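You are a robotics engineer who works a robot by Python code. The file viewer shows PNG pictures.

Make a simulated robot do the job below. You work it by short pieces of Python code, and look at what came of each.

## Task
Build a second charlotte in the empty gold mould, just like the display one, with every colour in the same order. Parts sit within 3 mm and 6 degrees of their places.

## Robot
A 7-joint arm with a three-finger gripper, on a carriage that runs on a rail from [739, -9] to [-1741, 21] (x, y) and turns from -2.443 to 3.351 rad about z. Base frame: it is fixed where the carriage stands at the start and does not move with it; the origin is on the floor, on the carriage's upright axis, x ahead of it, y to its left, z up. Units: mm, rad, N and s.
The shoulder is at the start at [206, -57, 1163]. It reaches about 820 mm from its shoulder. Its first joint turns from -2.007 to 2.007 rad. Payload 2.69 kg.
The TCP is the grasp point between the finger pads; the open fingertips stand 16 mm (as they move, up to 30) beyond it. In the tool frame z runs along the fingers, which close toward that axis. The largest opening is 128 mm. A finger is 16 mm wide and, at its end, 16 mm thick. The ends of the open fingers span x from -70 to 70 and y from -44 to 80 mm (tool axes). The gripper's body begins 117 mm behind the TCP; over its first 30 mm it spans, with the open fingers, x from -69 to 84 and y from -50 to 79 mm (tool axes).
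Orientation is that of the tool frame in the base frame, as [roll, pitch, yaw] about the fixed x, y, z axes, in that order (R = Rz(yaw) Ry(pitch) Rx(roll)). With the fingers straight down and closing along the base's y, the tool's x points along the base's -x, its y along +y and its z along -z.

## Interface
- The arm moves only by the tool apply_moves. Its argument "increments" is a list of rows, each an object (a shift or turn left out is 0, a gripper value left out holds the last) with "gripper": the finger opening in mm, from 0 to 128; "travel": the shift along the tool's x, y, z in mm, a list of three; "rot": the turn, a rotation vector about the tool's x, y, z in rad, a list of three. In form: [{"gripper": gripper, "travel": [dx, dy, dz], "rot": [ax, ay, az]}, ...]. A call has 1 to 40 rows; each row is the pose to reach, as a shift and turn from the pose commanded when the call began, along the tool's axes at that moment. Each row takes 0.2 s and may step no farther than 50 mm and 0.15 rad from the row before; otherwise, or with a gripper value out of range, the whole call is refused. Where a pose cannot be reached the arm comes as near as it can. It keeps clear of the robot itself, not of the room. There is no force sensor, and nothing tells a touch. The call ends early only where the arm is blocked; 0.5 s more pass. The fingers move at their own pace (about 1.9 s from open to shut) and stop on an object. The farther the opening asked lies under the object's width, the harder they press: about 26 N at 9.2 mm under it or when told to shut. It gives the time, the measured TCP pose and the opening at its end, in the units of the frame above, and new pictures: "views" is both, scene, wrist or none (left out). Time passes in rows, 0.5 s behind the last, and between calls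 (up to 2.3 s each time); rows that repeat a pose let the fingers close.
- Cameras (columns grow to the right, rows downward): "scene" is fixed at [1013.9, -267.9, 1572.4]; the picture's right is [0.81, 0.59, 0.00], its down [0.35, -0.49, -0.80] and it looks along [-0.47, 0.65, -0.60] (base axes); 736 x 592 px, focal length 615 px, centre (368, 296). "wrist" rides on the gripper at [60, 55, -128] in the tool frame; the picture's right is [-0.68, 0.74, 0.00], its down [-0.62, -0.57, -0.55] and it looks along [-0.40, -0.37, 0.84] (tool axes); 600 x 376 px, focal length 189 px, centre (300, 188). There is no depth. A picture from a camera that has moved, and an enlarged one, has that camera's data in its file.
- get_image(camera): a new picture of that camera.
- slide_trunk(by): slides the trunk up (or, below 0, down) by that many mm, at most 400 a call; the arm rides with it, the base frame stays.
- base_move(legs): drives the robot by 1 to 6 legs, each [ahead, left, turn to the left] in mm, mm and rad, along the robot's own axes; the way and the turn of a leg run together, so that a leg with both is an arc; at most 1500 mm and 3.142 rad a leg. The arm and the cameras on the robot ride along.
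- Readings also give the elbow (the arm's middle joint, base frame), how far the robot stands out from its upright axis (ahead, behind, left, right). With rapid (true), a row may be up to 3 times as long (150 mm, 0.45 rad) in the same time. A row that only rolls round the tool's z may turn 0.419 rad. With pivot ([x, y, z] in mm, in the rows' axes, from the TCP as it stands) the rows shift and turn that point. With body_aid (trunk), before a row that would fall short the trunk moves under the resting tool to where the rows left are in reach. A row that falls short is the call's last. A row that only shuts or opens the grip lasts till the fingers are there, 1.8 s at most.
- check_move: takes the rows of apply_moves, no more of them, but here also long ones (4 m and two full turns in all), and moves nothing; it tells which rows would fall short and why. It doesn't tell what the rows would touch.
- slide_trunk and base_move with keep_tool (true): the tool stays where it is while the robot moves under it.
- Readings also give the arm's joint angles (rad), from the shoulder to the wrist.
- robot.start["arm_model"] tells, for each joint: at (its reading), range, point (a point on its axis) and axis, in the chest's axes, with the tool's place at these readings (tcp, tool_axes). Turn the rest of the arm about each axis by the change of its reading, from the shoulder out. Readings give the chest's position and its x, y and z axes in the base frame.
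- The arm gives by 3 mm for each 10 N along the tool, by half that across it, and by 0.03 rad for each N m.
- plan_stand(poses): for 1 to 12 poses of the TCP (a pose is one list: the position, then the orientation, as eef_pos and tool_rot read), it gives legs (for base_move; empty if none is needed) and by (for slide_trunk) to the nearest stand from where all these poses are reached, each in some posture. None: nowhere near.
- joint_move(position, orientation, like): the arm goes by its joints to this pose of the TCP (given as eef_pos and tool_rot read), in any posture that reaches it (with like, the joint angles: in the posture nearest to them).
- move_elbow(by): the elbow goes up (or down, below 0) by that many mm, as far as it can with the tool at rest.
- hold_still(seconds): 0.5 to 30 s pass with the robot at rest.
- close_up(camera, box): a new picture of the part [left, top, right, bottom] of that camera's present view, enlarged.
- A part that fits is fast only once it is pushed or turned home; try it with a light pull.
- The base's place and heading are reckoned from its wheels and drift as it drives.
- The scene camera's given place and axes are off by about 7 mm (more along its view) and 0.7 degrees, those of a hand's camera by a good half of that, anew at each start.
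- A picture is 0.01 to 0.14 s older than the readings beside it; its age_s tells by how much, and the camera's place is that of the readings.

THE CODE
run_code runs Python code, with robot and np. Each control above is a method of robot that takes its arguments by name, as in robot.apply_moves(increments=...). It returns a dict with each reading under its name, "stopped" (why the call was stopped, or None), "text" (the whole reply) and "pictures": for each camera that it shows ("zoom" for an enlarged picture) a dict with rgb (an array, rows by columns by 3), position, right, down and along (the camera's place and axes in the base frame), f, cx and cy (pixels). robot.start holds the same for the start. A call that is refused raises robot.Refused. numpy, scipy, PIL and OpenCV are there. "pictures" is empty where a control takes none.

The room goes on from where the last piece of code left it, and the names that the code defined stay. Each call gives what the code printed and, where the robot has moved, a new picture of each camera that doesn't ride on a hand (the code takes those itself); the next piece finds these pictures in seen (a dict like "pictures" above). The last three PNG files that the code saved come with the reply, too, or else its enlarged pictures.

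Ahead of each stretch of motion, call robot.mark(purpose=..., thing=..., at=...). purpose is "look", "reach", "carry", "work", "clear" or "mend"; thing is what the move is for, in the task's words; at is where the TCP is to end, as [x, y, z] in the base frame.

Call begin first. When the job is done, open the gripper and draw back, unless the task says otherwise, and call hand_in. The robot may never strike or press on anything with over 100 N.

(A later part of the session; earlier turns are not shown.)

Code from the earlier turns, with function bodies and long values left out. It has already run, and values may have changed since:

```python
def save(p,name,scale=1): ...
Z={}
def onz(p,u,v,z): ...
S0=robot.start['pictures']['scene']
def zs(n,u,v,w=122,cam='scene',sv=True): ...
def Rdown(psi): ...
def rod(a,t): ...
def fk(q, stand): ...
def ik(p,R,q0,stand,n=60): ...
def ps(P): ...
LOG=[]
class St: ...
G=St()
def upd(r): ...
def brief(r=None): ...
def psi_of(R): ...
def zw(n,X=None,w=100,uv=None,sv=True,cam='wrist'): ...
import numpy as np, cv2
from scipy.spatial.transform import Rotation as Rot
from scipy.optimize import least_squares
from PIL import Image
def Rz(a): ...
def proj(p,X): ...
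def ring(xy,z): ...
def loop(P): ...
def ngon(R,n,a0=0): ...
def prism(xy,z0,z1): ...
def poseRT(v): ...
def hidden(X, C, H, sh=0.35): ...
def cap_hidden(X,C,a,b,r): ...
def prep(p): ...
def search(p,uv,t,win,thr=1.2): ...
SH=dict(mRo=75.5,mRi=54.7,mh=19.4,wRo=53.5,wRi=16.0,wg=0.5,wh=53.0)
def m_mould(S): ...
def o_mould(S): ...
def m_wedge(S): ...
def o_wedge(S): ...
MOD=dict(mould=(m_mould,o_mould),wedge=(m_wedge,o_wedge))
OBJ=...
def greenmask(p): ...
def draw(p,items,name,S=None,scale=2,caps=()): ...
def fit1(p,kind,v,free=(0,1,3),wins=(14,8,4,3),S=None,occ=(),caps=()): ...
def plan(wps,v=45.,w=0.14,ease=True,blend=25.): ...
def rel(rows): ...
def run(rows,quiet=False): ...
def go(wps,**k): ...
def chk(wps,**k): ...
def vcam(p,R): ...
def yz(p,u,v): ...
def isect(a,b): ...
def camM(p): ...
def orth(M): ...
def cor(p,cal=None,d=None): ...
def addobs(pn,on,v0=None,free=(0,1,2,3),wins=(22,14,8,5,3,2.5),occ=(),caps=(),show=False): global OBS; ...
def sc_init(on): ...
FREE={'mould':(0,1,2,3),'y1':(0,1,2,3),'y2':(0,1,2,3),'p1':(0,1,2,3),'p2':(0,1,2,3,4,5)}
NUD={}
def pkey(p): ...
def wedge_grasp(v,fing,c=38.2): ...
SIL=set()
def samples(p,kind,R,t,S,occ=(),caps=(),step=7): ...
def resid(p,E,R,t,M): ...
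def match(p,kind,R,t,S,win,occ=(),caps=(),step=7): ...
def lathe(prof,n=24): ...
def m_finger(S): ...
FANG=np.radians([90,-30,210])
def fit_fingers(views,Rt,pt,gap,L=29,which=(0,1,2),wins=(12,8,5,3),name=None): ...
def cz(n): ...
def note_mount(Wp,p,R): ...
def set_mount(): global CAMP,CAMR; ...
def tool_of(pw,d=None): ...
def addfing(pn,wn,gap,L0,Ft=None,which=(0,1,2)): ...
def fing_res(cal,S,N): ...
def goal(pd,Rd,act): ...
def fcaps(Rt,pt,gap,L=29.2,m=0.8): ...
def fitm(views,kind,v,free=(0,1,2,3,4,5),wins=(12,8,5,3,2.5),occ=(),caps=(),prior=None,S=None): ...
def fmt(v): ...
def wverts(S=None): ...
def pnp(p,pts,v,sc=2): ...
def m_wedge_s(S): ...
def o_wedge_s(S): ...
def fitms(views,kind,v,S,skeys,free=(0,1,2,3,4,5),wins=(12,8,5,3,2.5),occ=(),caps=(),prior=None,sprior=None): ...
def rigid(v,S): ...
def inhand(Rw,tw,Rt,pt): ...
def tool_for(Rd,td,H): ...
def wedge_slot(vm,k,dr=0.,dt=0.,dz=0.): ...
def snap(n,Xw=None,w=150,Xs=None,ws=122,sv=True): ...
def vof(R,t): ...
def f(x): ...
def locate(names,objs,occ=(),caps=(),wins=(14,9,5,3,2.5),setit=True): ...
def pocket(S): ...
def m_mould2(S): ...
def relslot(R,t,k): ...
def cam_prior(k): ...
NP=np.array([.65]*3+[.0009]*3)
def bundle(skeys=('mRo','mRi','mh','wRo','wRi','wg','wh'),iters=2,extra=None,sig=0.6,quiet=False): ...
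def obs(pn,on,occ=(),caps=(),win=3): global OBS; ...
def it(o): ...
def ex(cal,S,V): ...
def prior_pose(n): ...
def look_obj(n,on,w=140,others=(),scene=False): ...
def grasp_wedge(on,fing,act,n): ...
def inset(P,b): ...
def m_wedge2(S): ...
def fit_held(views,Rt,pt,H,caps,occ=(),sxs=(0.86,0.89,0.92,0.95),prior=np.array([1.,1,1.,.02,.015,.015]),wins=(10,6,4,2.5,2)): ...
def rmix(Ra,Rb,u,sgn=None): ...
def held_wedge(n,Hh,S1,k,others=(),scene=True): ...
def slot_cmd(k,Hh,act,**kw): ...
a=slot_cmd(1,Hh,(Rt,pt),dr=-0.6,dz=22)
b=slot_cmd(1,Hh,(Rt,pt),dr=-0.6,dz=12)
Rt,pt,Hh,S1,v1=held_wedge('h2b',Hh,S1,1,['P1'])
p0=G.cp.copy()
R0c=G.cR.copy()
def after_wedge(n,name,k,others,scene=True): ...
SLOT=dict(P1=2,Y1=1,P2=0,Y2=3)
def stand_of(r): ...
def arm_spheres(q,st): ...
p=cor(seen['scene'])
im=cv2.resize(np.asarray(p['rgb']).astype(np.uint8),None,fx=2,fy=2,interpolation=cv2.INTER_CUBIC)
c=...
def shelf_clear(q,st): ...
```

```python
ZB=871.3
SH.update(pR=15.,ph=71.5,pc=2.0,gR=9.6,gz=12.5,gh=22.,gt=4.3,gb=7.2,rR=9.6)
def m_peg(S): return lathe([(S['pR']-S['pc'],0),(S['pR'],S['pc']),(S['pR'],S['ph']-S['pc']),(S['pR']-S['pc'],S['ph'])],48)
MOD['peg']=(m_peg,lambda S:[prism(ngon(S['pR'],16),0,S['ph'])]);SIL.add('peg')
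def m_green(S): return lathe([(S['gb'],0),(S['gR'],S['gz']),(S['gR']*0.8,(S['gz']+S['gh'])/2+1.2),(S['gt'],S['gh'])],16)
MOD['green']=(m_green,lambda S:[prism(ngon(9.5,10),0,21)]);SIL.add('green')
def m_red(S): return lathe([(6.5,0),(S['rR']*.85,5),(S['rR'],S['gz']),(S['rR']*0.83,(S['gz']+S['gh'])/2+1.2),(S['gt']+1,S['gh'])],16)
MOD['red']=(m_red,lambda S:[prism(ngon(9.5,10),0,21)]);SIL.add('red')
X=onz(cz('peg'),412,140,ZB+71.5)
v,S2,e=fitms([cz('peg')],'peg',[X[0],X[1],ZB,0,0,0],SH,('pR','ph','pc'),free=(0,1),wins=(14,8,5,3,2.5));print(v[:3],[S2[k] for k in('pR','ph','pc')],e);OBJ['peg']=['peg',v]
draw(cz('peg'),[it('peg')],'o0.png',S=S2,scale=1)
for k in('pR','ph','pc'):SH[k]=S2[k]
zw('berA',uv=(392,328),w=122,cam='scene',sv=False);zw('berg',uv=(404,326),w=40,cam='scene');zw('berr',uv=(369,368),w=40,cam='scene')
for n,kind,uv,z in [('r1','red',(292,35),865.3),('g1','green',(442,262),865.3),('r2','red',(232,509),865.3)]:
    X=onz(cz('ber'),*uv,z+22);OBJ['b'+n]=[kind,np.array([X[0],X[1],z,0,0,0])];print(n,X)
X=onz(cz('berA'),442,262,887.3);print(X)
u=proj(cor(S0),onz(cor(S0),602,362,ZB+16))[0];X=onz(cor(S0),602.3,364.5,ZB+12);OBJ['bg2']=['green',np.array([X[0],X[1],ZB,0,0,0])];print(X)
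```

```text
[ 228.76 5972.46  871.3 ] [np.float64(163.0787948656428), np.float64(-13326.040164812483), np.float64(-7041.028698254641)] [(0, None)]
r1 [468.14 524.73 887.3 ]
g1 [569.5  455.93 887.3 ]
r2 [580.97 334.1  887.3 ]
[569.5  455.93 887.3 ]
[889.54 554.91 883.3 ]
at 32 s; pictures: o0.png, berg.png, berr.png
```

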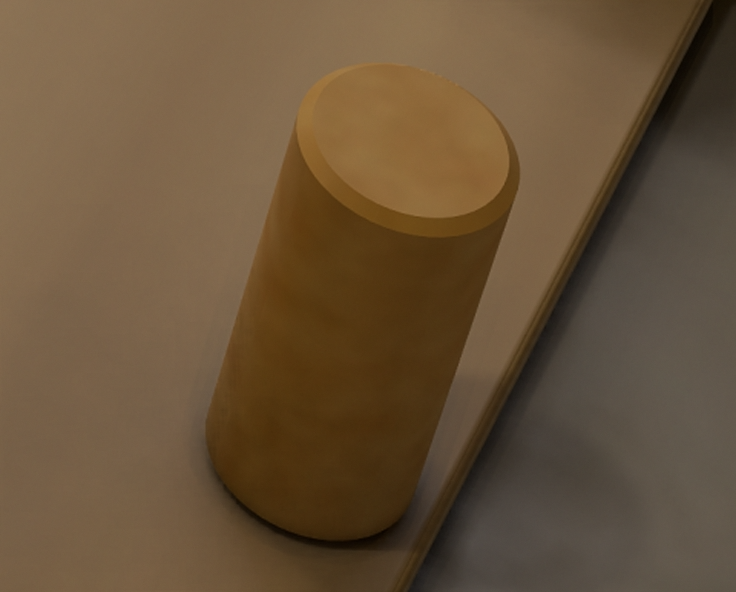

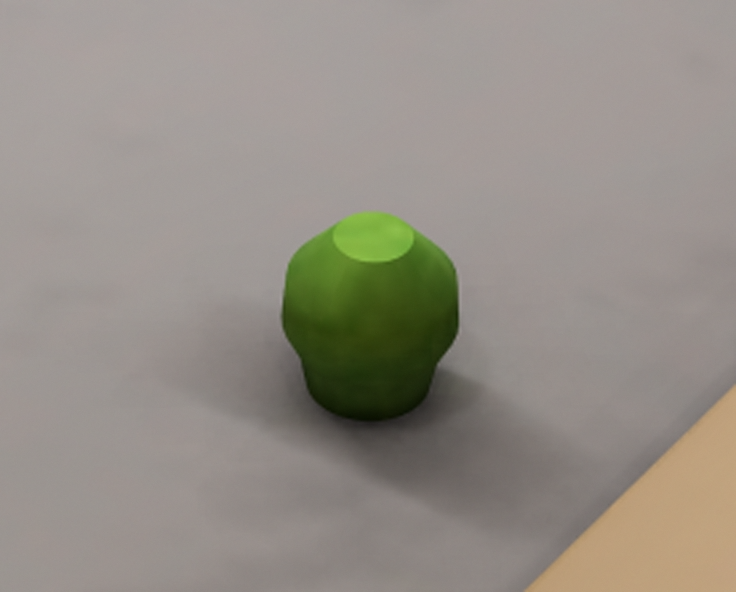

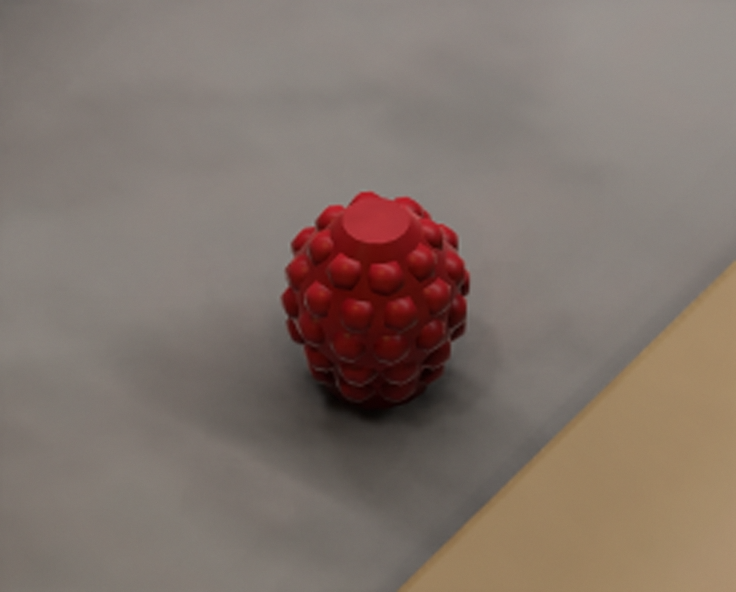

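```python
SH.update(pR=15.,ph=71.5,pc=2.0)
X=onz(cz('peg'),412,140,ZB+71.5)
v,S2,e=fitms([cz('peg')],'peg',[X[0],X[1],ZB,0,0,0],SH,('pR','ph'),free=(0,1),wins=(8,5,3,2.5),prior=np.array([2,2,2,1,1,1.]),sprior=1.0);print(v[:3],[S2[k] for k in('pR','ph','pc')],e);OBJ['peg']=['peg',v]
draw(cz('peg'),[it('peg')],'o0.png',S=S2,scale=1);print(Z['berg']['f'])
SH.update(pR=S2['pR'],ph=S2['ph'])
def simpath(wps,q,st,p0,R0,verbose=True):
    worst=999
    for P,R in wps:
        cl=999;em=0
        for t in np.linspace(0,1,10)[1:]:
            q,e,pts=ik(p0+(P-p0)*t,rmix(R0,R,t),q,st);cl=min(cl,shelf_clear(q,st));em=max(em,e)
        p0,R0=P,R
        if verbose: print('  ',np.round(P),round(np.degrees(psi_of(R))),q,'err',round(em,1),'shelf',int(cl),'sh',pts[2].round(0),'el',pts[3].round(0))
    return q
Rg,top,up=wedge_grasp(OBJ['p2'][1],2,38.9);gp=top+up*5
for st in [(640,-8,1.15,1095),(640,-8,1.4,1095)]:
    print(st);q=ik(G.p,G.R,G.q,(216.5,-3,0.585,1095))[0];T=fk(q,st)[0]
    dn=lambda d:Rdown(np.radians(d))
    W_=[(gp+[-75,-75,12],Rg),(gp,Rg),(gp+[0,-20,14],dn(220)),(np.array([700,500,945.]),dn(240)),(np.array([450,373,960.]),dn(308)),(np.array([450,373,930.]),dn(308)),(np.array([955,437,965.]),dn(218)),(np.array([955,437,930.]),dn(218)),(np.array([418,329,930.]),dn(218)),(np.array([945,298,960.]),dn(218)),(np.array([412,367,1010.]),dn(218)),(np.array([890,555,905.]),dn(218)),(np.array([446,372,960.]),dn(218)),(np.array([581,334,900.]),dn(218))]
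    simpath(W_,q,st,T[:3,3],T[:3,:3])
```

```text
[942.4  295.94 871.3 ] [np.float64(14.688622802614702), np.float64(72.06969729756214), 2.0] [(313, 0.1)]
9834.2
(640, -8, 1.15, 1095)
   [677. 559. 938.] -141 [ 0.16 -0.73  0.8   1.19 -0.47  1.69 -1.07] err 0.0 shelf 20 sh [ 750.  178. 1095.] el [ 714.  406. 1270.]
   [752. 634. 926.] -141 [-0.15 -0.18  1.12  0.56 -0.75  2.13 -1.53] err 0.0 shelf 18 sh [ 706.  198. 1095.] el [ 732.  471. 1187.]
   [752. 614. 940.] -140 [ 0.32 -0.78  0.76  1.21 -0.39  1.38 -1.05] err 0.0 shelf 18 sh [ 771.  162. 1095.] el [ 762.  386. 1278.]
   [700. 500. 945.] -120 [ 0.54 -1.21  0.49  1.71 -0.3   1.11 -1.1 ] err 0.0 shelf 22 sh [ 793.  137. 1095.] el [ 752.  297. 1333.]
   [450. 373. 960.] -52 [ 0.17 -1.58  0.41  1.76 -0.31  1.13 -1.55] err 0.0 shelf 58 sh [ 751.  177. 1095.] el [ 627.  258. 1344.]
   [450. 373. 930.] -52 [ 0.2  -1.61  0.48  1.79 -0.27  1.01 -1.51] err 0.0 shelf 150 sh [ 755.  175. 1095.] el [ 618.  264. 1334.]
   [955. 437. 965.] -142 [ 0.88 -0.92  0.46  1.66 -0.33  1.2  -1.37] err 0.0 shelf 87 sh [ 816.   89. 1095.] el [ 874.  236. 1337.]
   [955. 437. 930.] -142 [ 0.9  -0.95  0.52  1.72 -0.28  1.06 -1.32] err 0.0 shelf 89 sh [ 817.   85. 1095.] el [ 880.  246. 1327.]
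   [418. 329. 930.] -142 [ 0.15 -1.71  0.48  1.8  -0.27  1.01  0.21] err 0.0 shelf 115 sh [ 749.  179. 1095.] el [ 601.  246. 1334.]
   [945. 298. 960.] -142 [ 1.15 -1.12  0.18  2.14 -0.26  0.97 -1.38] err 0.0 shelf 202 sh [ 821.   47. 1095.] el [ 859.  123. 1372.]
   [ 412.  367. 1010.] -142 [ 0.02 -1.5   0.38  1.6  -0.39  1.38  0.01] err 0.0 shelf 145 sh [ 732.  189. 1095.] el [ 611.  256. 1349.]
   [890. 555. 905.] -142 [ 0.59 -0.8   0.75  1.4  -0.32  1.17 -1.2 ] err 0.0 shelf 57 sh [ 798.  130. 1095.] el [ 844.  345. 1282.]
   [446. 372. 960.] -142 [ 0.15 -1.57  0.41  1.76 -0.31  1.13  0.03] err 0.0 shelf 66 sh [ 749.  179. 1095.] el [ 624.  258. 1344.]
   [581. 334. 900.] -142 [ 0.52 -1.76  0.34  2.22 -0.18  0.68 -0.01] err 0.0 shelf 156 sh [ 791.  140. 1095.] el [ 697.  227. 1355.]
(640, -8, 1.4, 1095)
   [677. 559. 938.] -141 [ 0.39 -0.69  0.77  1.25 -0.46  1.65 -1.09] err 0.0 shelf 18 sh [ 734.  184. 1095.] el [ 706.  407. 1277.]
   [752. 634. 926.] -141 [ 0.13 -0.19  1.1   0.6  -0.73  2.09 -1.52] err 0.0 shelf 15 sh [ 697.  201. 1095.] el [ 727.  471. 1193.]
   [752. 614. 940.] -140 [ 0.55 -0.73  0.74  1.26 -0.38  1.35 -1.07] err 0.0 shelf 15 sh [ 754.  169. 1095.] el [ 753.  388. 1284.]
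   [700. 500. 945.] -120 [ 0.74 -1.12  0.44  1.79 -0.29  1.07 -1.13] err 0.0 shelf 20 sh [ 774.  147. 1095.] el [ 742.  299. 1340.]
   [450. 373. 960.] -52 [ 0.38 -1.53  0.35  1.87 -0.29  1.08 -1.54] err 0.0 shelf 58 sh [ 732.  185. 1095.] el [ 622.  258. 1353.]
   [450. 373. 930.] -52 [ 0.4  -1.56  0.42  1.9  -0.25  0.96 -1.5 ] err 0.0 shelf 150 sh [ 735.  183. 1095.] el [ 612.  265. 1343.]
   [955. 437. 965.] -142 [ 1.08 -0.82  0.44  1.69 -0.32  1.19 -1.42] err 0.0 shelf 87 sh [ 799.  100. 1095.] el [ 864.  241. 1339.]
   [955. 437. 930.] -142 [ 1.1  -0.85  0.51  1.74 -0.28  1.04 -1.37] err 0.0 shelf 89 sh [ 800.   97. 1095.] el [ 871.  252. 1329.]
   [418. 329. 930.] -142 [ 0.3  -1.62  0.39  1.95 -0.25  0.93  0.23] err 0.0 shelf 115 sh [ 722.  191. 1095.] el [ 592.  250. 1347.]
   [945. 298. 960.] -142 [ 1.36 -1.01  0.17  2.15 -0.26  0.96 -1.44] err 0.0 shelf 202 sh [ 807.   58. 1095.] el [ 848.  129. 1372.]
   [ 412.  367. 1010.] -142 [ 0.2  -1.42  0.29  1.73 -0.37  1.32  0.02] err 0.0 shelf 145 sh [ 708.  197. 1095.] el [ 607.  255. 1360.]
   [890. 555. 905.] -142 [ 0.8  -0.71  0.73  1.44 -0.31  1.14 -1.23] err 0.0 shelf 57 sh [ 780.  140. 1095.] el [ 835.  349. 1286.]
   [446. 372. 960.] -142 [ 0.31 -1.47  0.33  1.9  -0.29  1.06  0.04] err 0.0 shelf 66 sh [ 723.  190. 1095.] el [ 618.  259. 1355.]
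   [581. 334. 900.] -142 [ 0.66 -1.64  0.26  2.35 -0.16  0.61 -0.01] err 0.0 shelf 156 sh [ 766.  157. 1095.] el [ 688.  232. 1364.]
at 32 s; pictures: o0.png
```

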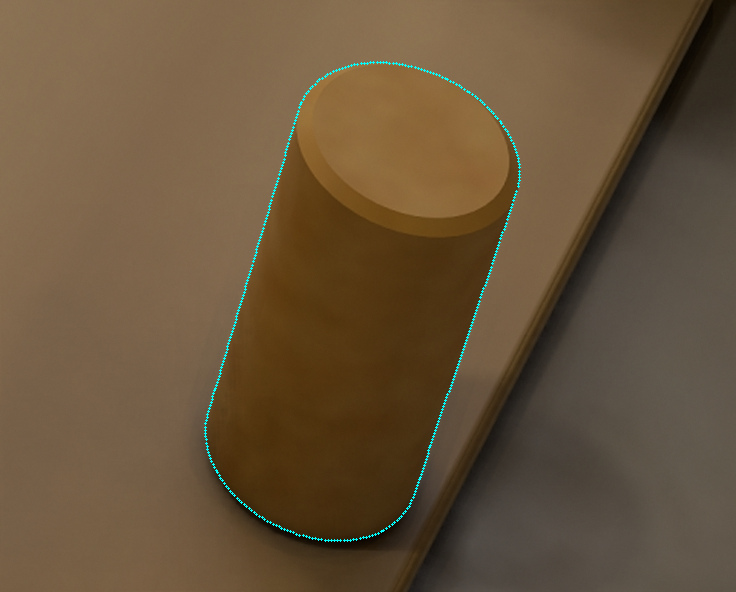

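```python
G.ER=np.eye(3);G.Et=np.zeros(3)
def upd(r):
    G.r=r;G.p=G.ER@np.array(r['eef_pos'],float)+G.Et;G.R=G.ER@Rot.from_euler('xyz',r['tool_rot']).as_matrix();G.q=np.array(r['joint angles']);G.gap=r['finger_gap']
    LOG.append({k:v for k,v in r.items() if k not in('pictures','text')})
def xf(p,R,t):
    p['position']=R@np.array(p['position'],float)+t
    for k in('right','down','along'):p[k]=R@np.array(p[k],float)
    return p
def zw(n,X=None,w=100,uv=None,sv=True,cam='wrist'):
    if uv is None:
        full=dict(robot.get_image(camera=cam)['pictures'][cam])
        if cam=='wrist': xf(full,G.ER,G.Et)
        uv=proj(cor(full),X)[0];G.full=full
    p=zs(n,uv[0],uv[1],w,cam,sv)
    if cam=='wrist': xf(p,G.ER,G.Et)
    p['tcp']=G.p.copy();p['Rt']=G.R.copy();p['cam']=cam;p['gap']=G.gap;p['q']=G.q.copy();p['epoch']=G.epoch
    return p
def stand_now():
    s=stand_of(G.r);c=G.ER@np.array([s[0],s[1],s[3]])+G.Et;return (c[0],c[1],s[2]+np.arctan2(G.ER[1,0],G.ER[0,0]),c[2])
def leg_to(x,head):
    rx,ry,h=G.r['robot x, y, heading'];d=np.array([x-rx,-0.0121*(x-rx)]);l=Rz(-h)[:2,:2]@d
    return [[float(l[0]),float(l[1]),0],[0,0,float(head-h)]]
robot.mark(purpose='reach',thing='far purple wedge',at=[605,438,986])
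r=robot.slide_trunk(by=-97,keep_tool=True);upd(r);brief();print(r['chest position'])
print(leg_to(650,1.17))
r=robot.base_move(legs=leg_to(650,1.17));upd(r);print(r['text']);G.epoch=2
W=robot.get_image(camera='wrist')['pictures']['wrist'];save(W,'w.png',2)
```

```text
t 33.8 p [405.8, 407.3, 986.1] rot [-3.139, 0.011, -1.921] gap 61.8 q [0.368, -1.401, 0.307, 1.773, -0.353, 1.239, 0.061] elbow [414.5, 184.7, 1349.9] stop None
[216.4, -3.6, 1084.8]
[[359.8409589593023, -244.65120360757237, 0], [0, 0, 0.585]]
clock: 38.2
eef_pos: [580.3, 438.2, 985.2]
tool_rot: [-3.137, 0.005, -1.327]
finger_gap: 61.8
joint angles: [0.365, -1.395, 0.312, 1.766, -0.351, 1.248, 0.052]
elbow: [711.9, 257.3, 1347.3]
trunk travel left (down, up): [-702.0, 288.0]
robot x, y, heading: [649.9, -13.2, 1.179]
stands out: [454.0, 1079.0, 2463.0, 320.0]
chest position: [652.0, -7.3, 1086.0]
chest axes: [[0.3822, 0.9241, -0.0003], [-0.9241, 0.3822, 0.0], [0.0001, 0.0002, 1.0]]
at 38 s; pictures: scene, w.png
```

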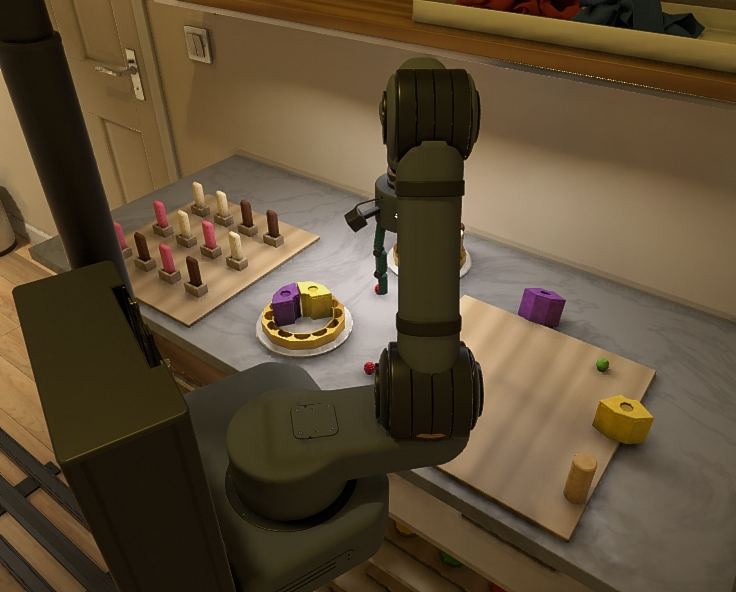

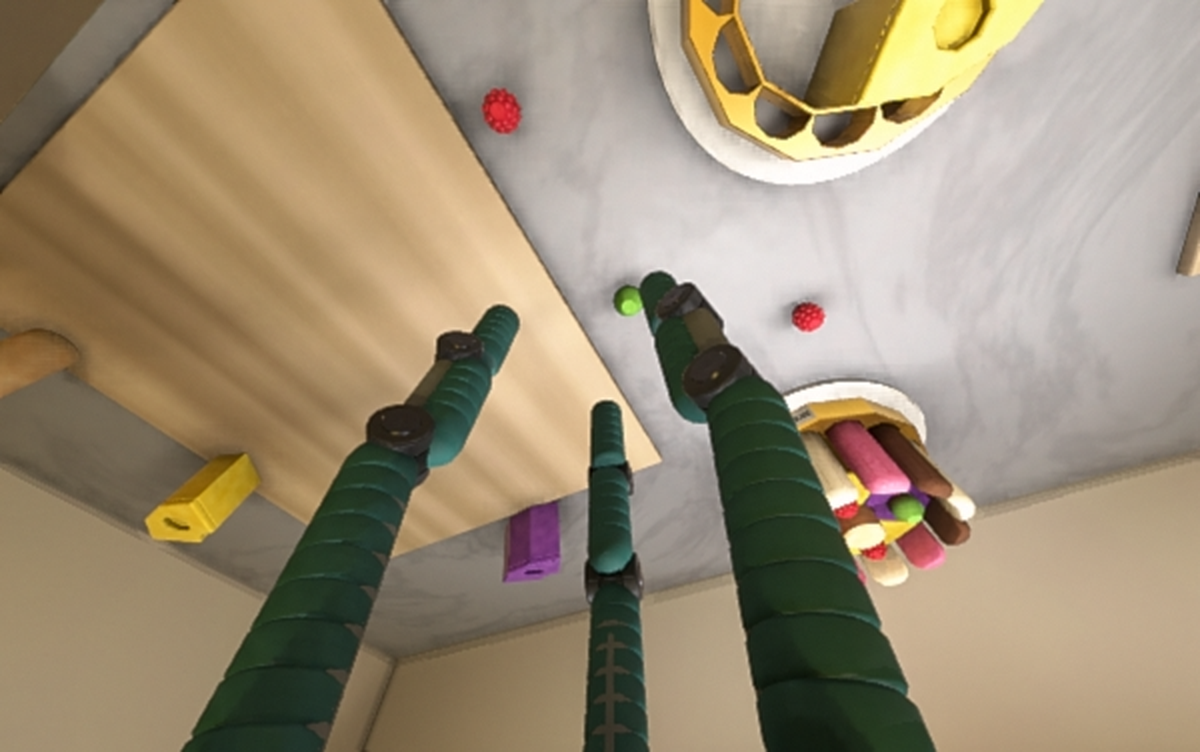

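```python
def reloc(pairs,wins=(40,25,15,9,5,3,2.5),extra_names=()):
    """pairs: (picture, objects). Solves the base drift and moves it into G.ER, G.Et"""
    n0=pairs[0][0];d=cam_prior(pkey(Z[n0]));d0=d.copy();Rt,pt=tool_of(Z[n0]);caps=fcaps(Rt,pt,G.gap,m=3)
    sig=np.array([8,8,.7,.001,.001,.015])
    for w in wins:
        Rt,pt=tool_of(Z[n0],d);caps=fcaps(Rt,pt,G.gap,m=2)
        Ms=[(n,o,MOD[OBJ[o][0]][0](SH),match(cor(Z[n],None,d),*it(o),SH,w,[it(x) for x in os_ if x!=o],caps,step=6)) for n,os_ in pairs for o in os_]
        def rr(x): return np.concatenate([resid(cor(Z[n],None,x),E,*it(o)[1:],M) for n,o,E,M in Ms])
        def f(x):
            r=rr(x)/max(.7,w/4);return np.r_[np.sign(r)*np.sqrt(np.log1p(r*r))*0.5,(x-d0)/sig]
        d=least_squares(f,d,x_scale=NP).x
    print('reloc',d[:3],1000*d[3:],[(n,o,len(M[0]),np.median(np.abs(resid(cor(Z[n],None,d),E,*it(o)[1:],M))).round(2)) for n,o,E,M in Ms if len(M[0])])
    NUD[pkey(Z[n0])]=d
    for j,(n,os_) in enumerate(pairs[:3]): draw(cz(n),[it(o) for o in os_],'o%d.png'%j,caps=caps)
    return d,d0
def adopt(d,d0,names):
    c=np.array(Z[names[0]]['position']);R=Rz(d[5]-d0[5]);t=c+np.r_[d[:2]-d0[:2],0]-R@c
    G.ER=R@G.ER;G.Et=R@G.Et+t;G.p=R@G.p+t;G.R=R@G.R
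    for n in names: xf(Z[n],R,t);Z[n]['tcp']=G.p.copy();Z[n]['Rt']=G.R.copy()
    NUD[pkey(Z[names[0]])]=np.r_[d0[:2],d[2:5],d0[5]]
    Rt,pt=tool_of(Z[names[0]],NUD[pkey(Z[names[0]])]);G.cp=pt+[0,0,1];G.cR=Rt;print('drift',G.Et,np.arctan2(G.ER[1,0],G.ER[0,0]),'tool',pt)
zw('e2_m',[450,370,885],220,sv=False);zw('e2_y2',OBJ['y2'][1][:3]+[0,0,25],120,sv=False);zw('e2_p2',OBJ['p2'][1][:3]+[0,0,25],100,sv=False)
for n in ('br1','bg1','br2'): zw('e2_'+n,OBJ[n][1][:3]+[0,0,10],100,sv=False)
zw('e2_d',[486,680,910],150,sv=False)
d,d0=reloc([('e2_m',['mould','Y1']),('e2_y2',['y2']),('e2_p2',['p2'])])
```

```text
reloc [-0.47 -1.69  0.44] [0.51 1.1  1.22] [('e2_m', 'mould', 268, np.float64(0.19)), ('e2_m', 'Y1', 185, np.float64(0.49)), ('e2_y2', 'y2', 270, np.float64(0.5)), ('e2_p2', 'p2', 268, np.float64(0.71))]
at 38 s; pictures: o0.png, o1.png, o2.png
```

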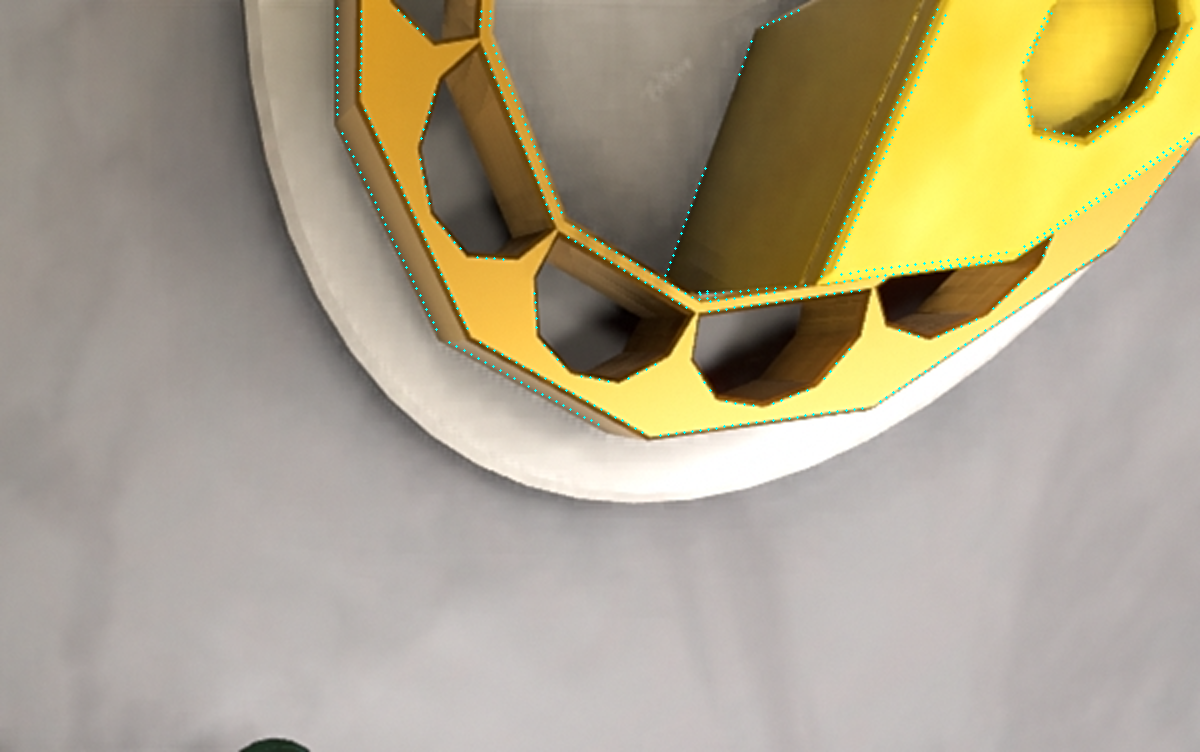

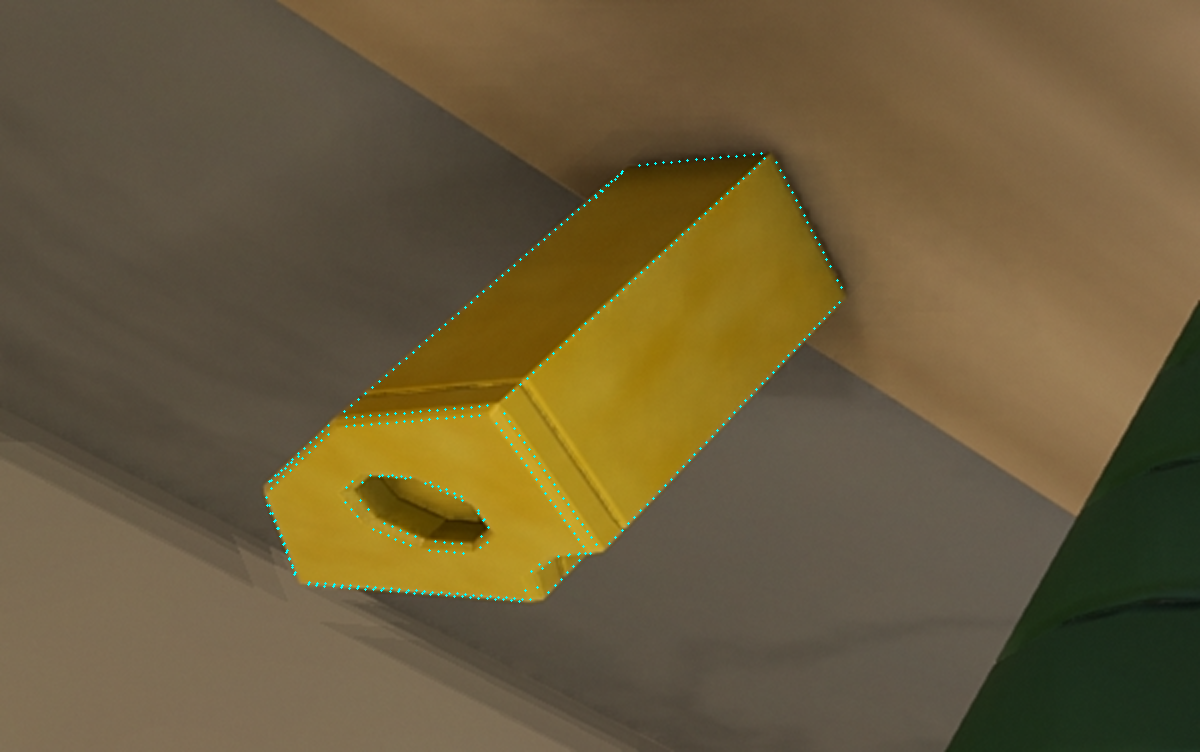

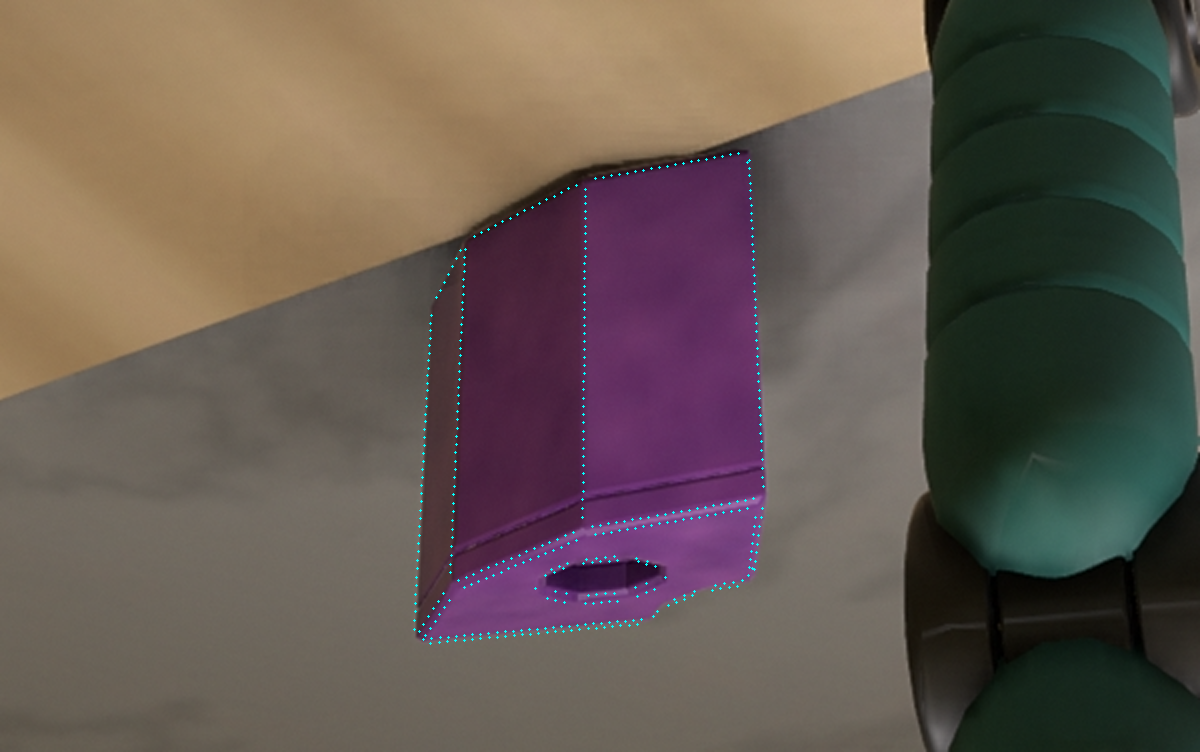

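```python
adopt(d,d0,['e2_m','e2_y2','e2_p2','e2_br1','e2_bg1','e2_br2','e2_d'])
v,e=fitm([cz('e2_p2'),cz('p2'),cz('c3_p2'),cz('c2_p2')],'wedge',OBJ['p2'][1],wins=(5,3,2.5));print(fmt(v),fmt(OBJ['p2'][1]),e);OBJ['p2'][1]=v
def tipL(g): return np.interp(g,[0,20,40,53,64,90,128],[27,28.8,29.6,29.5,29.0,25.8,16.2])
def poly_dist(P,X):
    P=np.asarray(P);best=np.full(len(X),1e9);inside=np.zeros(len(X),bool)
    for a,b in loop(P):
        t=np.clip((X-a)@(b-a)/((b-a)@(b-a)),0,1);best=np.minimum(best,np.linalg.norm(X-a-t[:,None]*(b-a),axis=1))
        inside^=((a[1]>X[:,1])!=(b[1]>X[:,1]))&(X[:,0]<(b[0]-a[0])*(X[:,1]-a[1])/(b[1]-a[1]+1e-12)+a[0])
    return np.where(inside,-best,best)
def finger_clear_wedge(p,R,g,v):
    Rw,tw=poseRT(v);o,i=wverts();P=np.r_[o,i[::-1]];m=99
    for a in FANG:
        pts=np.array([p+R@[(g/2+8)*np.cos(a),(g/2+8)*np.sin(a),tipL(g)-s] for s in (0,15,30,45)]);L=(pts-tw)@Rw;ok=L[:,2]<55
        if ok.any(): m=min(m,(poly_dist(P,L[ok,:2])-8).min())
    return m
Rg,top,up=wedge_grasp(OBJ['p2'][1],2,38.9);gp=top+up*5
ent=np.array([np.cos(np.radians(40)),np.sin(np.radians(40)),0])
A=gp-ent*85+[0,0,3]
wp=[(np.array([625,485,940.]),rmix(G.cR,Rg,0.5),94),(A,Rg,94,30),(gp-ent*15,Rg,94,20),(gp,Rg,70,12)]
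q=G.q.copy();st=stand_now()
for p_,R_,g_ in plan(wp):
    q,e,pts=ik(p_,R_,q,st);tips=[(p_+R_@[(g_/2+8)*np.cos(a),(g_/2+8)*np.sin(a),tipL(g_)])[2] for a in FANG]
    print(p_.round(0),'wedge',round(finger_clear_wedge(p_,R_,g_,OBJ['p2'][1]),1),'shelf',int(shelf_clear(q,st)),'tipz',int(min(tips)),q[:4],round(e,1))
chk(wp)
```

```text
drift [ 0.03 -1.33  0.  ] 0.0006058162811287131 tool [580.16 438.   985.55]
[750.58 627.74 867.34] [-79.79 -15.34   0.29] [750.61 627.96 867.6 ] [-79.73 -14.77   0.28] [(331, 0.57), (583, 0.82), (395, 0.35), (155, 0.42)]
[588. 446. 978.] wedge 99 shelf 69 tipz 952 [ 0.37 -1.36  0.35  1.75] 0.0
[609. 469. 956.] wedge 99 shelf 48 tipz 926 [ 0.38 -1.24  0.45  1.68] 0.0
[630. 493. 939.] wedge 99 shelf 42 tipz 906 [ 0.35 -1.12  0.56  1.57] 0.0
[647. 518. 936.] wedge 79.7 shelf 38 tipz 901 [ 0.3  -1.    0.64  1.45] 0.0
[663. 543. 933.] wedge 56.2 shelf 30 tipz 896 [ 0.24 -0.86  0.72  1.31] 0.0
[679. 568. 930.] wedge 36.8 shelf 26 tipz 892 [ 0.15 -0.71  0.82  1.15] 0.0
[695. 587. 928.] wedge 25.3 shelf 24 tipz 889 [ 0.09 -0.58  0.89  1.02] 0.0
[711. 599. 927.] wedge 19.4 shelf 27 tipz 888 [ 0.05 -0.5   0.93  0.93] 0.0
[726. 612. 926.] wedge 14.0 shelf 33 tipz 887 [-0.01 -0.4   0.99  0.82] 0.0
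[741. 625. 925.] wedge 1.8 shelf 42 tipz 886 [-0.08 -0.27  1.05  0.68] 0.0
[749. 632. 925.] wedge 8.6 shelf 51 tipz 886 [-0.14 -0.17  1.11  0.56] 0.0
[752. 635. 925.] wedge 10.9 shelf 55 tipz 886 [-0.18 -0.13  1.14  0.5 ] 0.0
every row is in reach
at 38 s; pictures: scene
```

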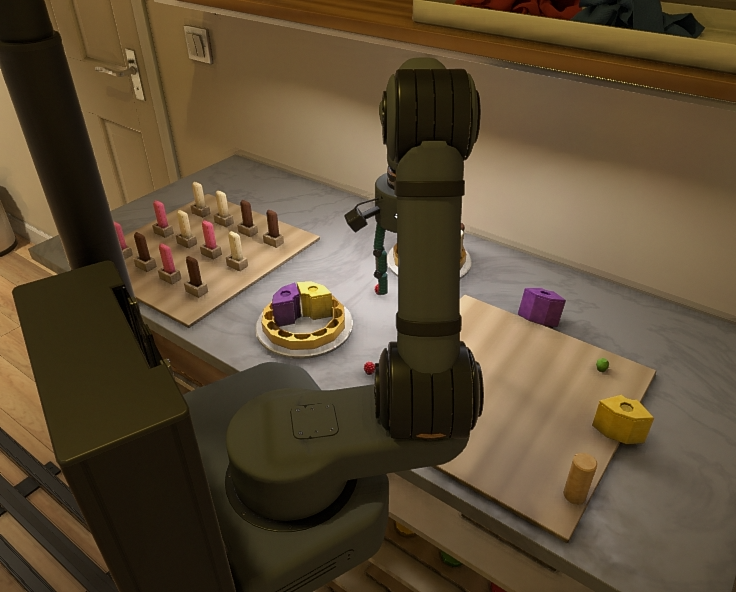

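```python
robot.mark(purpose='reach',thing='far purple wedge',at=list(gp))
wp=[(np.array([625,485,939.]),rmix(G.cR,Rg,0.5),94),(A,Rg,94,28),(gp-ent*3,Rg,94,22)]
go(wp);print('shelf',shelf_clear(G.q,stand_now()),G.r['elbow'],G.r['chest position'])
act=look_obj('c5','p2',w=150)
```

```text
t 40.9 p [749.85 632.03 923.6 ] err [-0.31 -0.57 -1.59] rerr(mrad) [ 1.4  3.1 -2.7] gap 94.0 q [-0.15 -0.16  1.11  0.56 -0.76  2.16 -1.53] stop None
shelf 51.712643417916155 [735.2, 470.5, 1183.4] [651.7, -7.5, 1086.0]
locate c5 [-0.68 -1.78  1.42] [-0.48  0.22 -0.11] 428 0.64
tool-cmd [ 0.07 -1.05 -1.3 ] [ 0.87  4.37 -3.97]
at 41 s; pictures: scene, o.png
```

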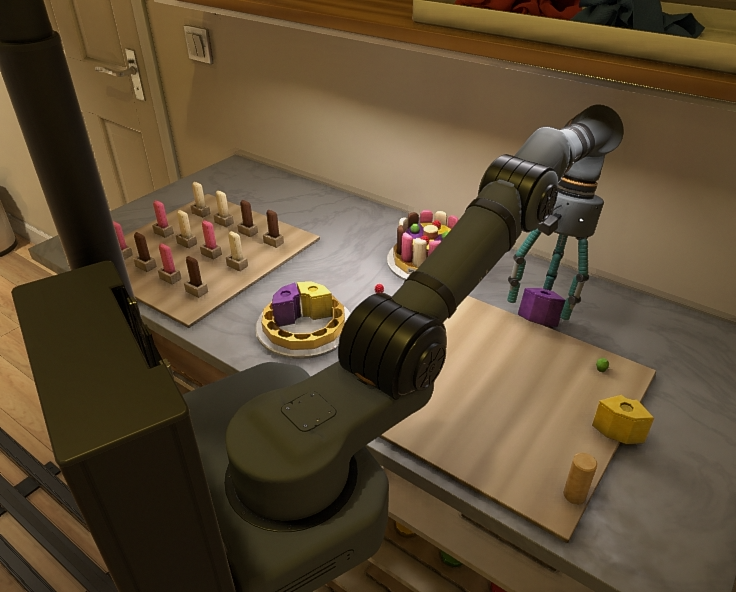

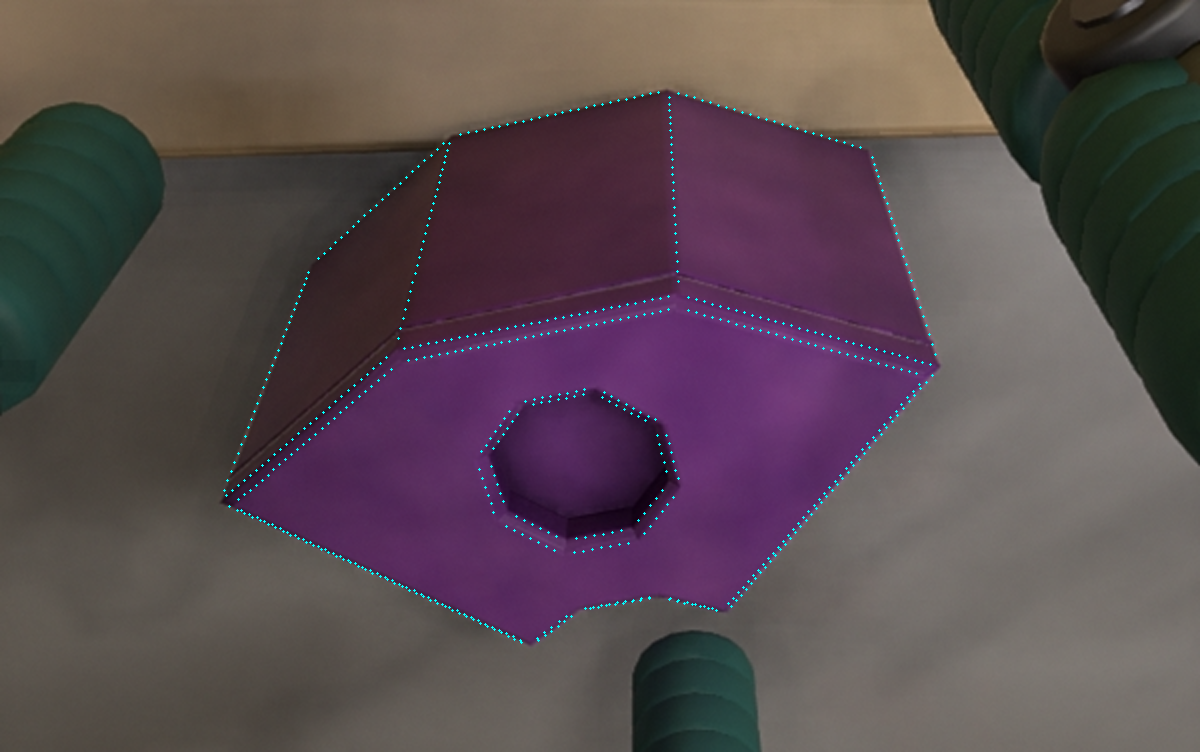

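```python
Rg,top,up=wedge_grasp(OBJ['p2'][1],2,38.9);gp=top+up*5
pc,Rc=goal(gp,Rg,act)
run([((G.cp+pc)/2,Rc,60),(pc,Rc,60),(pc,Rc,39)])
def check_grasp(on,fing,n):
    snap(n,G.p+G.R@[0,0,15],150,ws=0,sv=False)
    Rt,pt=prior_pose(n);caps=fcaps(Rt,pt,G.gap,m=1.5)
    Rg,top,up=wedge_grasp(OBJ[on][1],fing,38.9);Hn=inhand(*poseRT(OBJ[on][1]),Rg,top+up*5.5)
    v1,S1,e=fit_held([cz(n)],Rt,pt,Hn,caps);H=inhand(*rigid(v1,S1),Rt,pt);print(S1['sx'],e,H[1],Hn[1],np.degrees(Rot.from_matrix(H[0]@Hn[0].T).as_rotvec()))
    draw(cz(n),[('wedges',*poseRT(v1))],'o.png',S=S1,caps=caps);return H,S1
Hh,S1=check_grasp('p2',2,'g3')
pd,Rd=tool_for(*wedge_slot(OBJ['mould'][1],0,dr=2.0,dt=-2.1,dz=29),Hh);print(pd,np.degrees(psi_of(Rd)))
p0=G.cp.copy();R0c=G.cR.copy();Rv=Rdown(psi_of(R0c))
wp=[(p0+[0,-4,9],rmix(R0c,Rv,0.25),None,8),(p0+[-8,-40,13],Rv,None,20),(np.array([695,490,938.]),rmix(Rv,Rd,0.3),None,35),(np.array([620,440,968.]),rmix(Rv,Rd,0.6),None,40),(pd+[50,8,6],Rd,None,40),(pd,Rd,None,18)]
q=G.q.copy();st=stand_now();o_,i_=wverts();Pw=ring(np.r_[o_,i_],0)
for p_,R_,g_ in plan(wp):
    q,e,pts=ik(p_,R_,q,st);B=(Pw@Hh[0].T+Hh[1])@R_.T+p_
    print(p_.round(0),'shelf',int(shelf_clear(q,st)),'bottom',B[:,2].min().round(1),'ymin',B[:,1].min().round(0),q[[0,1,2,3,6]],round(e,1))
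chk(wp)
```

```text
t 42.5 p [751.94 634.33 924.4 ] err [-0.44 -1.25 -2.09] rerr(mrad) [-1.5 -4.9  1.7] gap 41.5 q [-0.19 -0.11  1.14  0.49 -0.82  2.23 -1.59] stop None
0.8791359887076132 [(238, 0.48)] [-7.26 -3.92 56.69] [-7.71 -4.45 58.09] [-0.32 -0.43  0.09]
[452.07 371.   956.25] -51.47272519719107
[752. 635. 929.] shelf 47 bottom 867.1 ymin 605.0 [-0.14 -0.17  1.09  0.57 -1.52] 0.0
[752. 632. 935.] shelf 28 bottom 874.3 ymin 604.0 [-0.03 -0.31  0.99  0.76 -1.38] 0.0
[748. 613. 938.] shelf 18 bottom 878.4 ymin 592.0 [ 0.18 -0.59  0.8   1.11 -1.14] 0.0
[743. 593. 939.] shelf 24 bottom 882.4 ymin 577.0 [ 0.32 -0.79  0.66  1.37 -0.98] 0.0
[729. 563. 939.] shelf 35 bottom 882.0 ymin 545.0 [ 0.38 -0.91  0.58  1.52 -1.03] 0.0
[715. 532. 939.] shelf 41 bottom 881.6 ymin 513.0 [ 0.42 -1.01  0.51  1.65 -1.08] 0.0
[700. 501. 938.] shelf 55 bottom 881.2 ymin 480.0 [ 0.46 -1.11  0.44  1.77 -1.13] 0.0
[681. 481. 944.] shelf 64 bottom 886.8 ymin 456.0 [ 0.46 -1.18  0.39  1.84 -1.2 ] 0.0
[659. 466. 952.] shelf 70 bottom 895.6 ymin 438.0 [ 0.44 -1.23  0.35  1.86 -1.27] 0.0
[637. 451. 961.] shelf 78 bottom 904.4 ymin 420.0 [ 0.41 -1.28  0.31  1.89 -1.34] 0.0
[614. 437. 968.] shelf 88 bottom 910.9 ymin 403.0 [ 0.38 -1.32  0.28  1.9  -1.4 ] 0.0
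[588. 424. 966.] shelf 101 bottom 909.7 ymin 388.0 [ 0.34 -1.37  0.27  1.91 -1.44] 0.0
[562. 410. 965.] shelf 114 bottom 908.4 ymin 374.0 [ 0.3  -1.42  0.27  1.92 -1.49] 0.0
[536. 397. 964.] shelf 127 bottom 907.2 ymin 360.0 [ 0.25 -1.46  0.28  1.92 -1.54] 0.0
[511. 383. 963.] shelf 140 bottom 905.9 ymin 347.0 [ 0.2  -1.49  0.29  1.91 -1.6 ] 0.0
[490. 377. 961.] shelf 147 bottom 904.1 ymin 341.0 [ 0.16 -1.5   0.31  1.88 -1.59] 0.0
[473. 374. 959.] shelf 150 bottom 902.1 ymin 338.0 [ 0.13 -1.5   0.34  1.85 -1.56] 0.0
[458. 372. 957.] shelf 153 bottom 900.2 ymin 336.0 [ 0.1  -1.5   0.36  1.83 -1.53] 0.0
[452. 371. 956.] shelf 154 bottom 899.5 ymin 335.0 [ 0.08 -1.5   0.37  1.81 -1.52] 0.0
every row is in reach
at 43 s; pictures: scene, o.png
```

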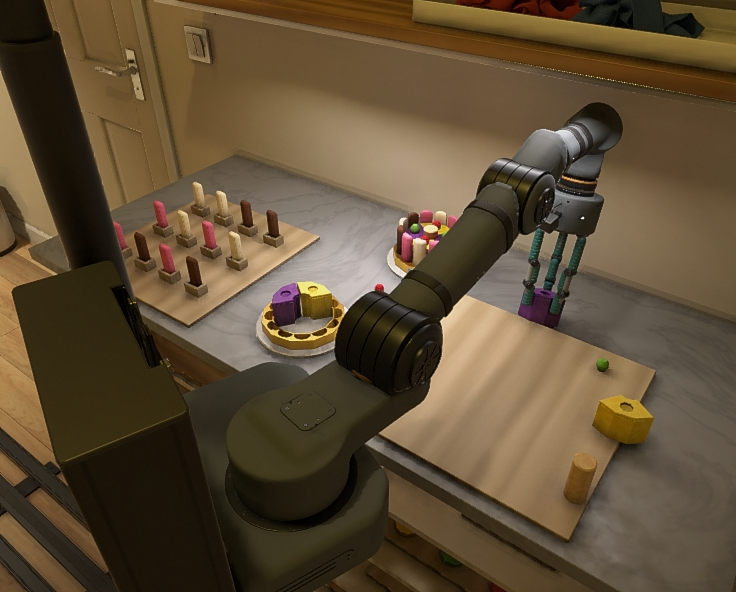

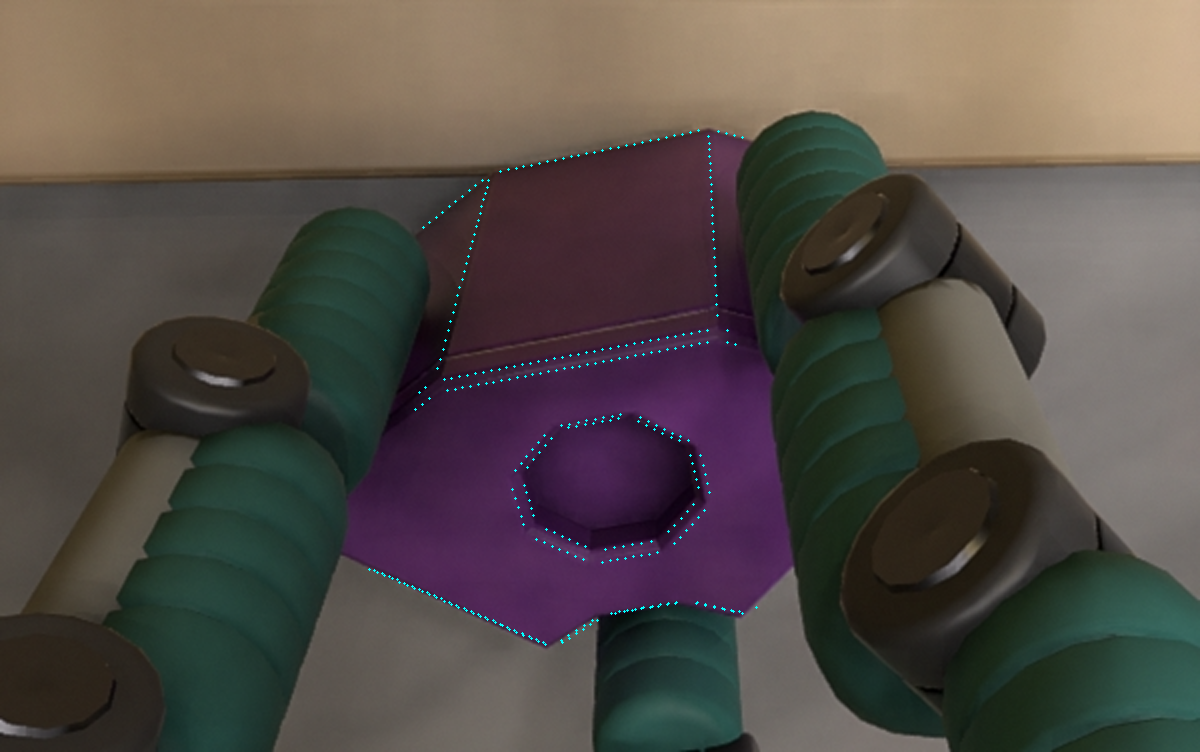

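```python
robot.mark(purpose='carry',thing='far purple wedge',at=list(pd-[0,0,27]))
wp[0]=(p0+[0,-3,8],rmix(R0c,Rv,0.2),None,8);wp[1]=(p0+[-8,-40,11.5],Rv,None,20)
go(wp)
Rt,pt,Hh,S1,v1=held_wedge('h3',Hh,S1,0,['P1','Y1'])
```

```text
t 46.8 p [450.5  369.65 954.3 ] err [-1.57 -1.35 -1.95] rerr(mrad) [-2.1  2.8 -2.8] gap 41.0 q [ 0.1  -1.51  0.38  1.8  -0.31  1.12 -1.52] stop None
locate h3 [ 1.65 -1.26 -0.12] [-0.2  -0.7   0.43] 507 0.36
tool [451.62 370.92 954.6 ] vs cmd [-0.45 -0.07 -1.65] | sx 0.856 [(236, 0.46), (172, 0.45)] | rel slot [ 0.95 -2.15 26.08] [-0.85 -0.03 -0.14]
in hand [-7.66 -4.25 57.97] change [-0.4  -0.33  1.28] [-0.01  0.27  0.77]
at 47 s; pictures: scene, o0.png, o1.png
```

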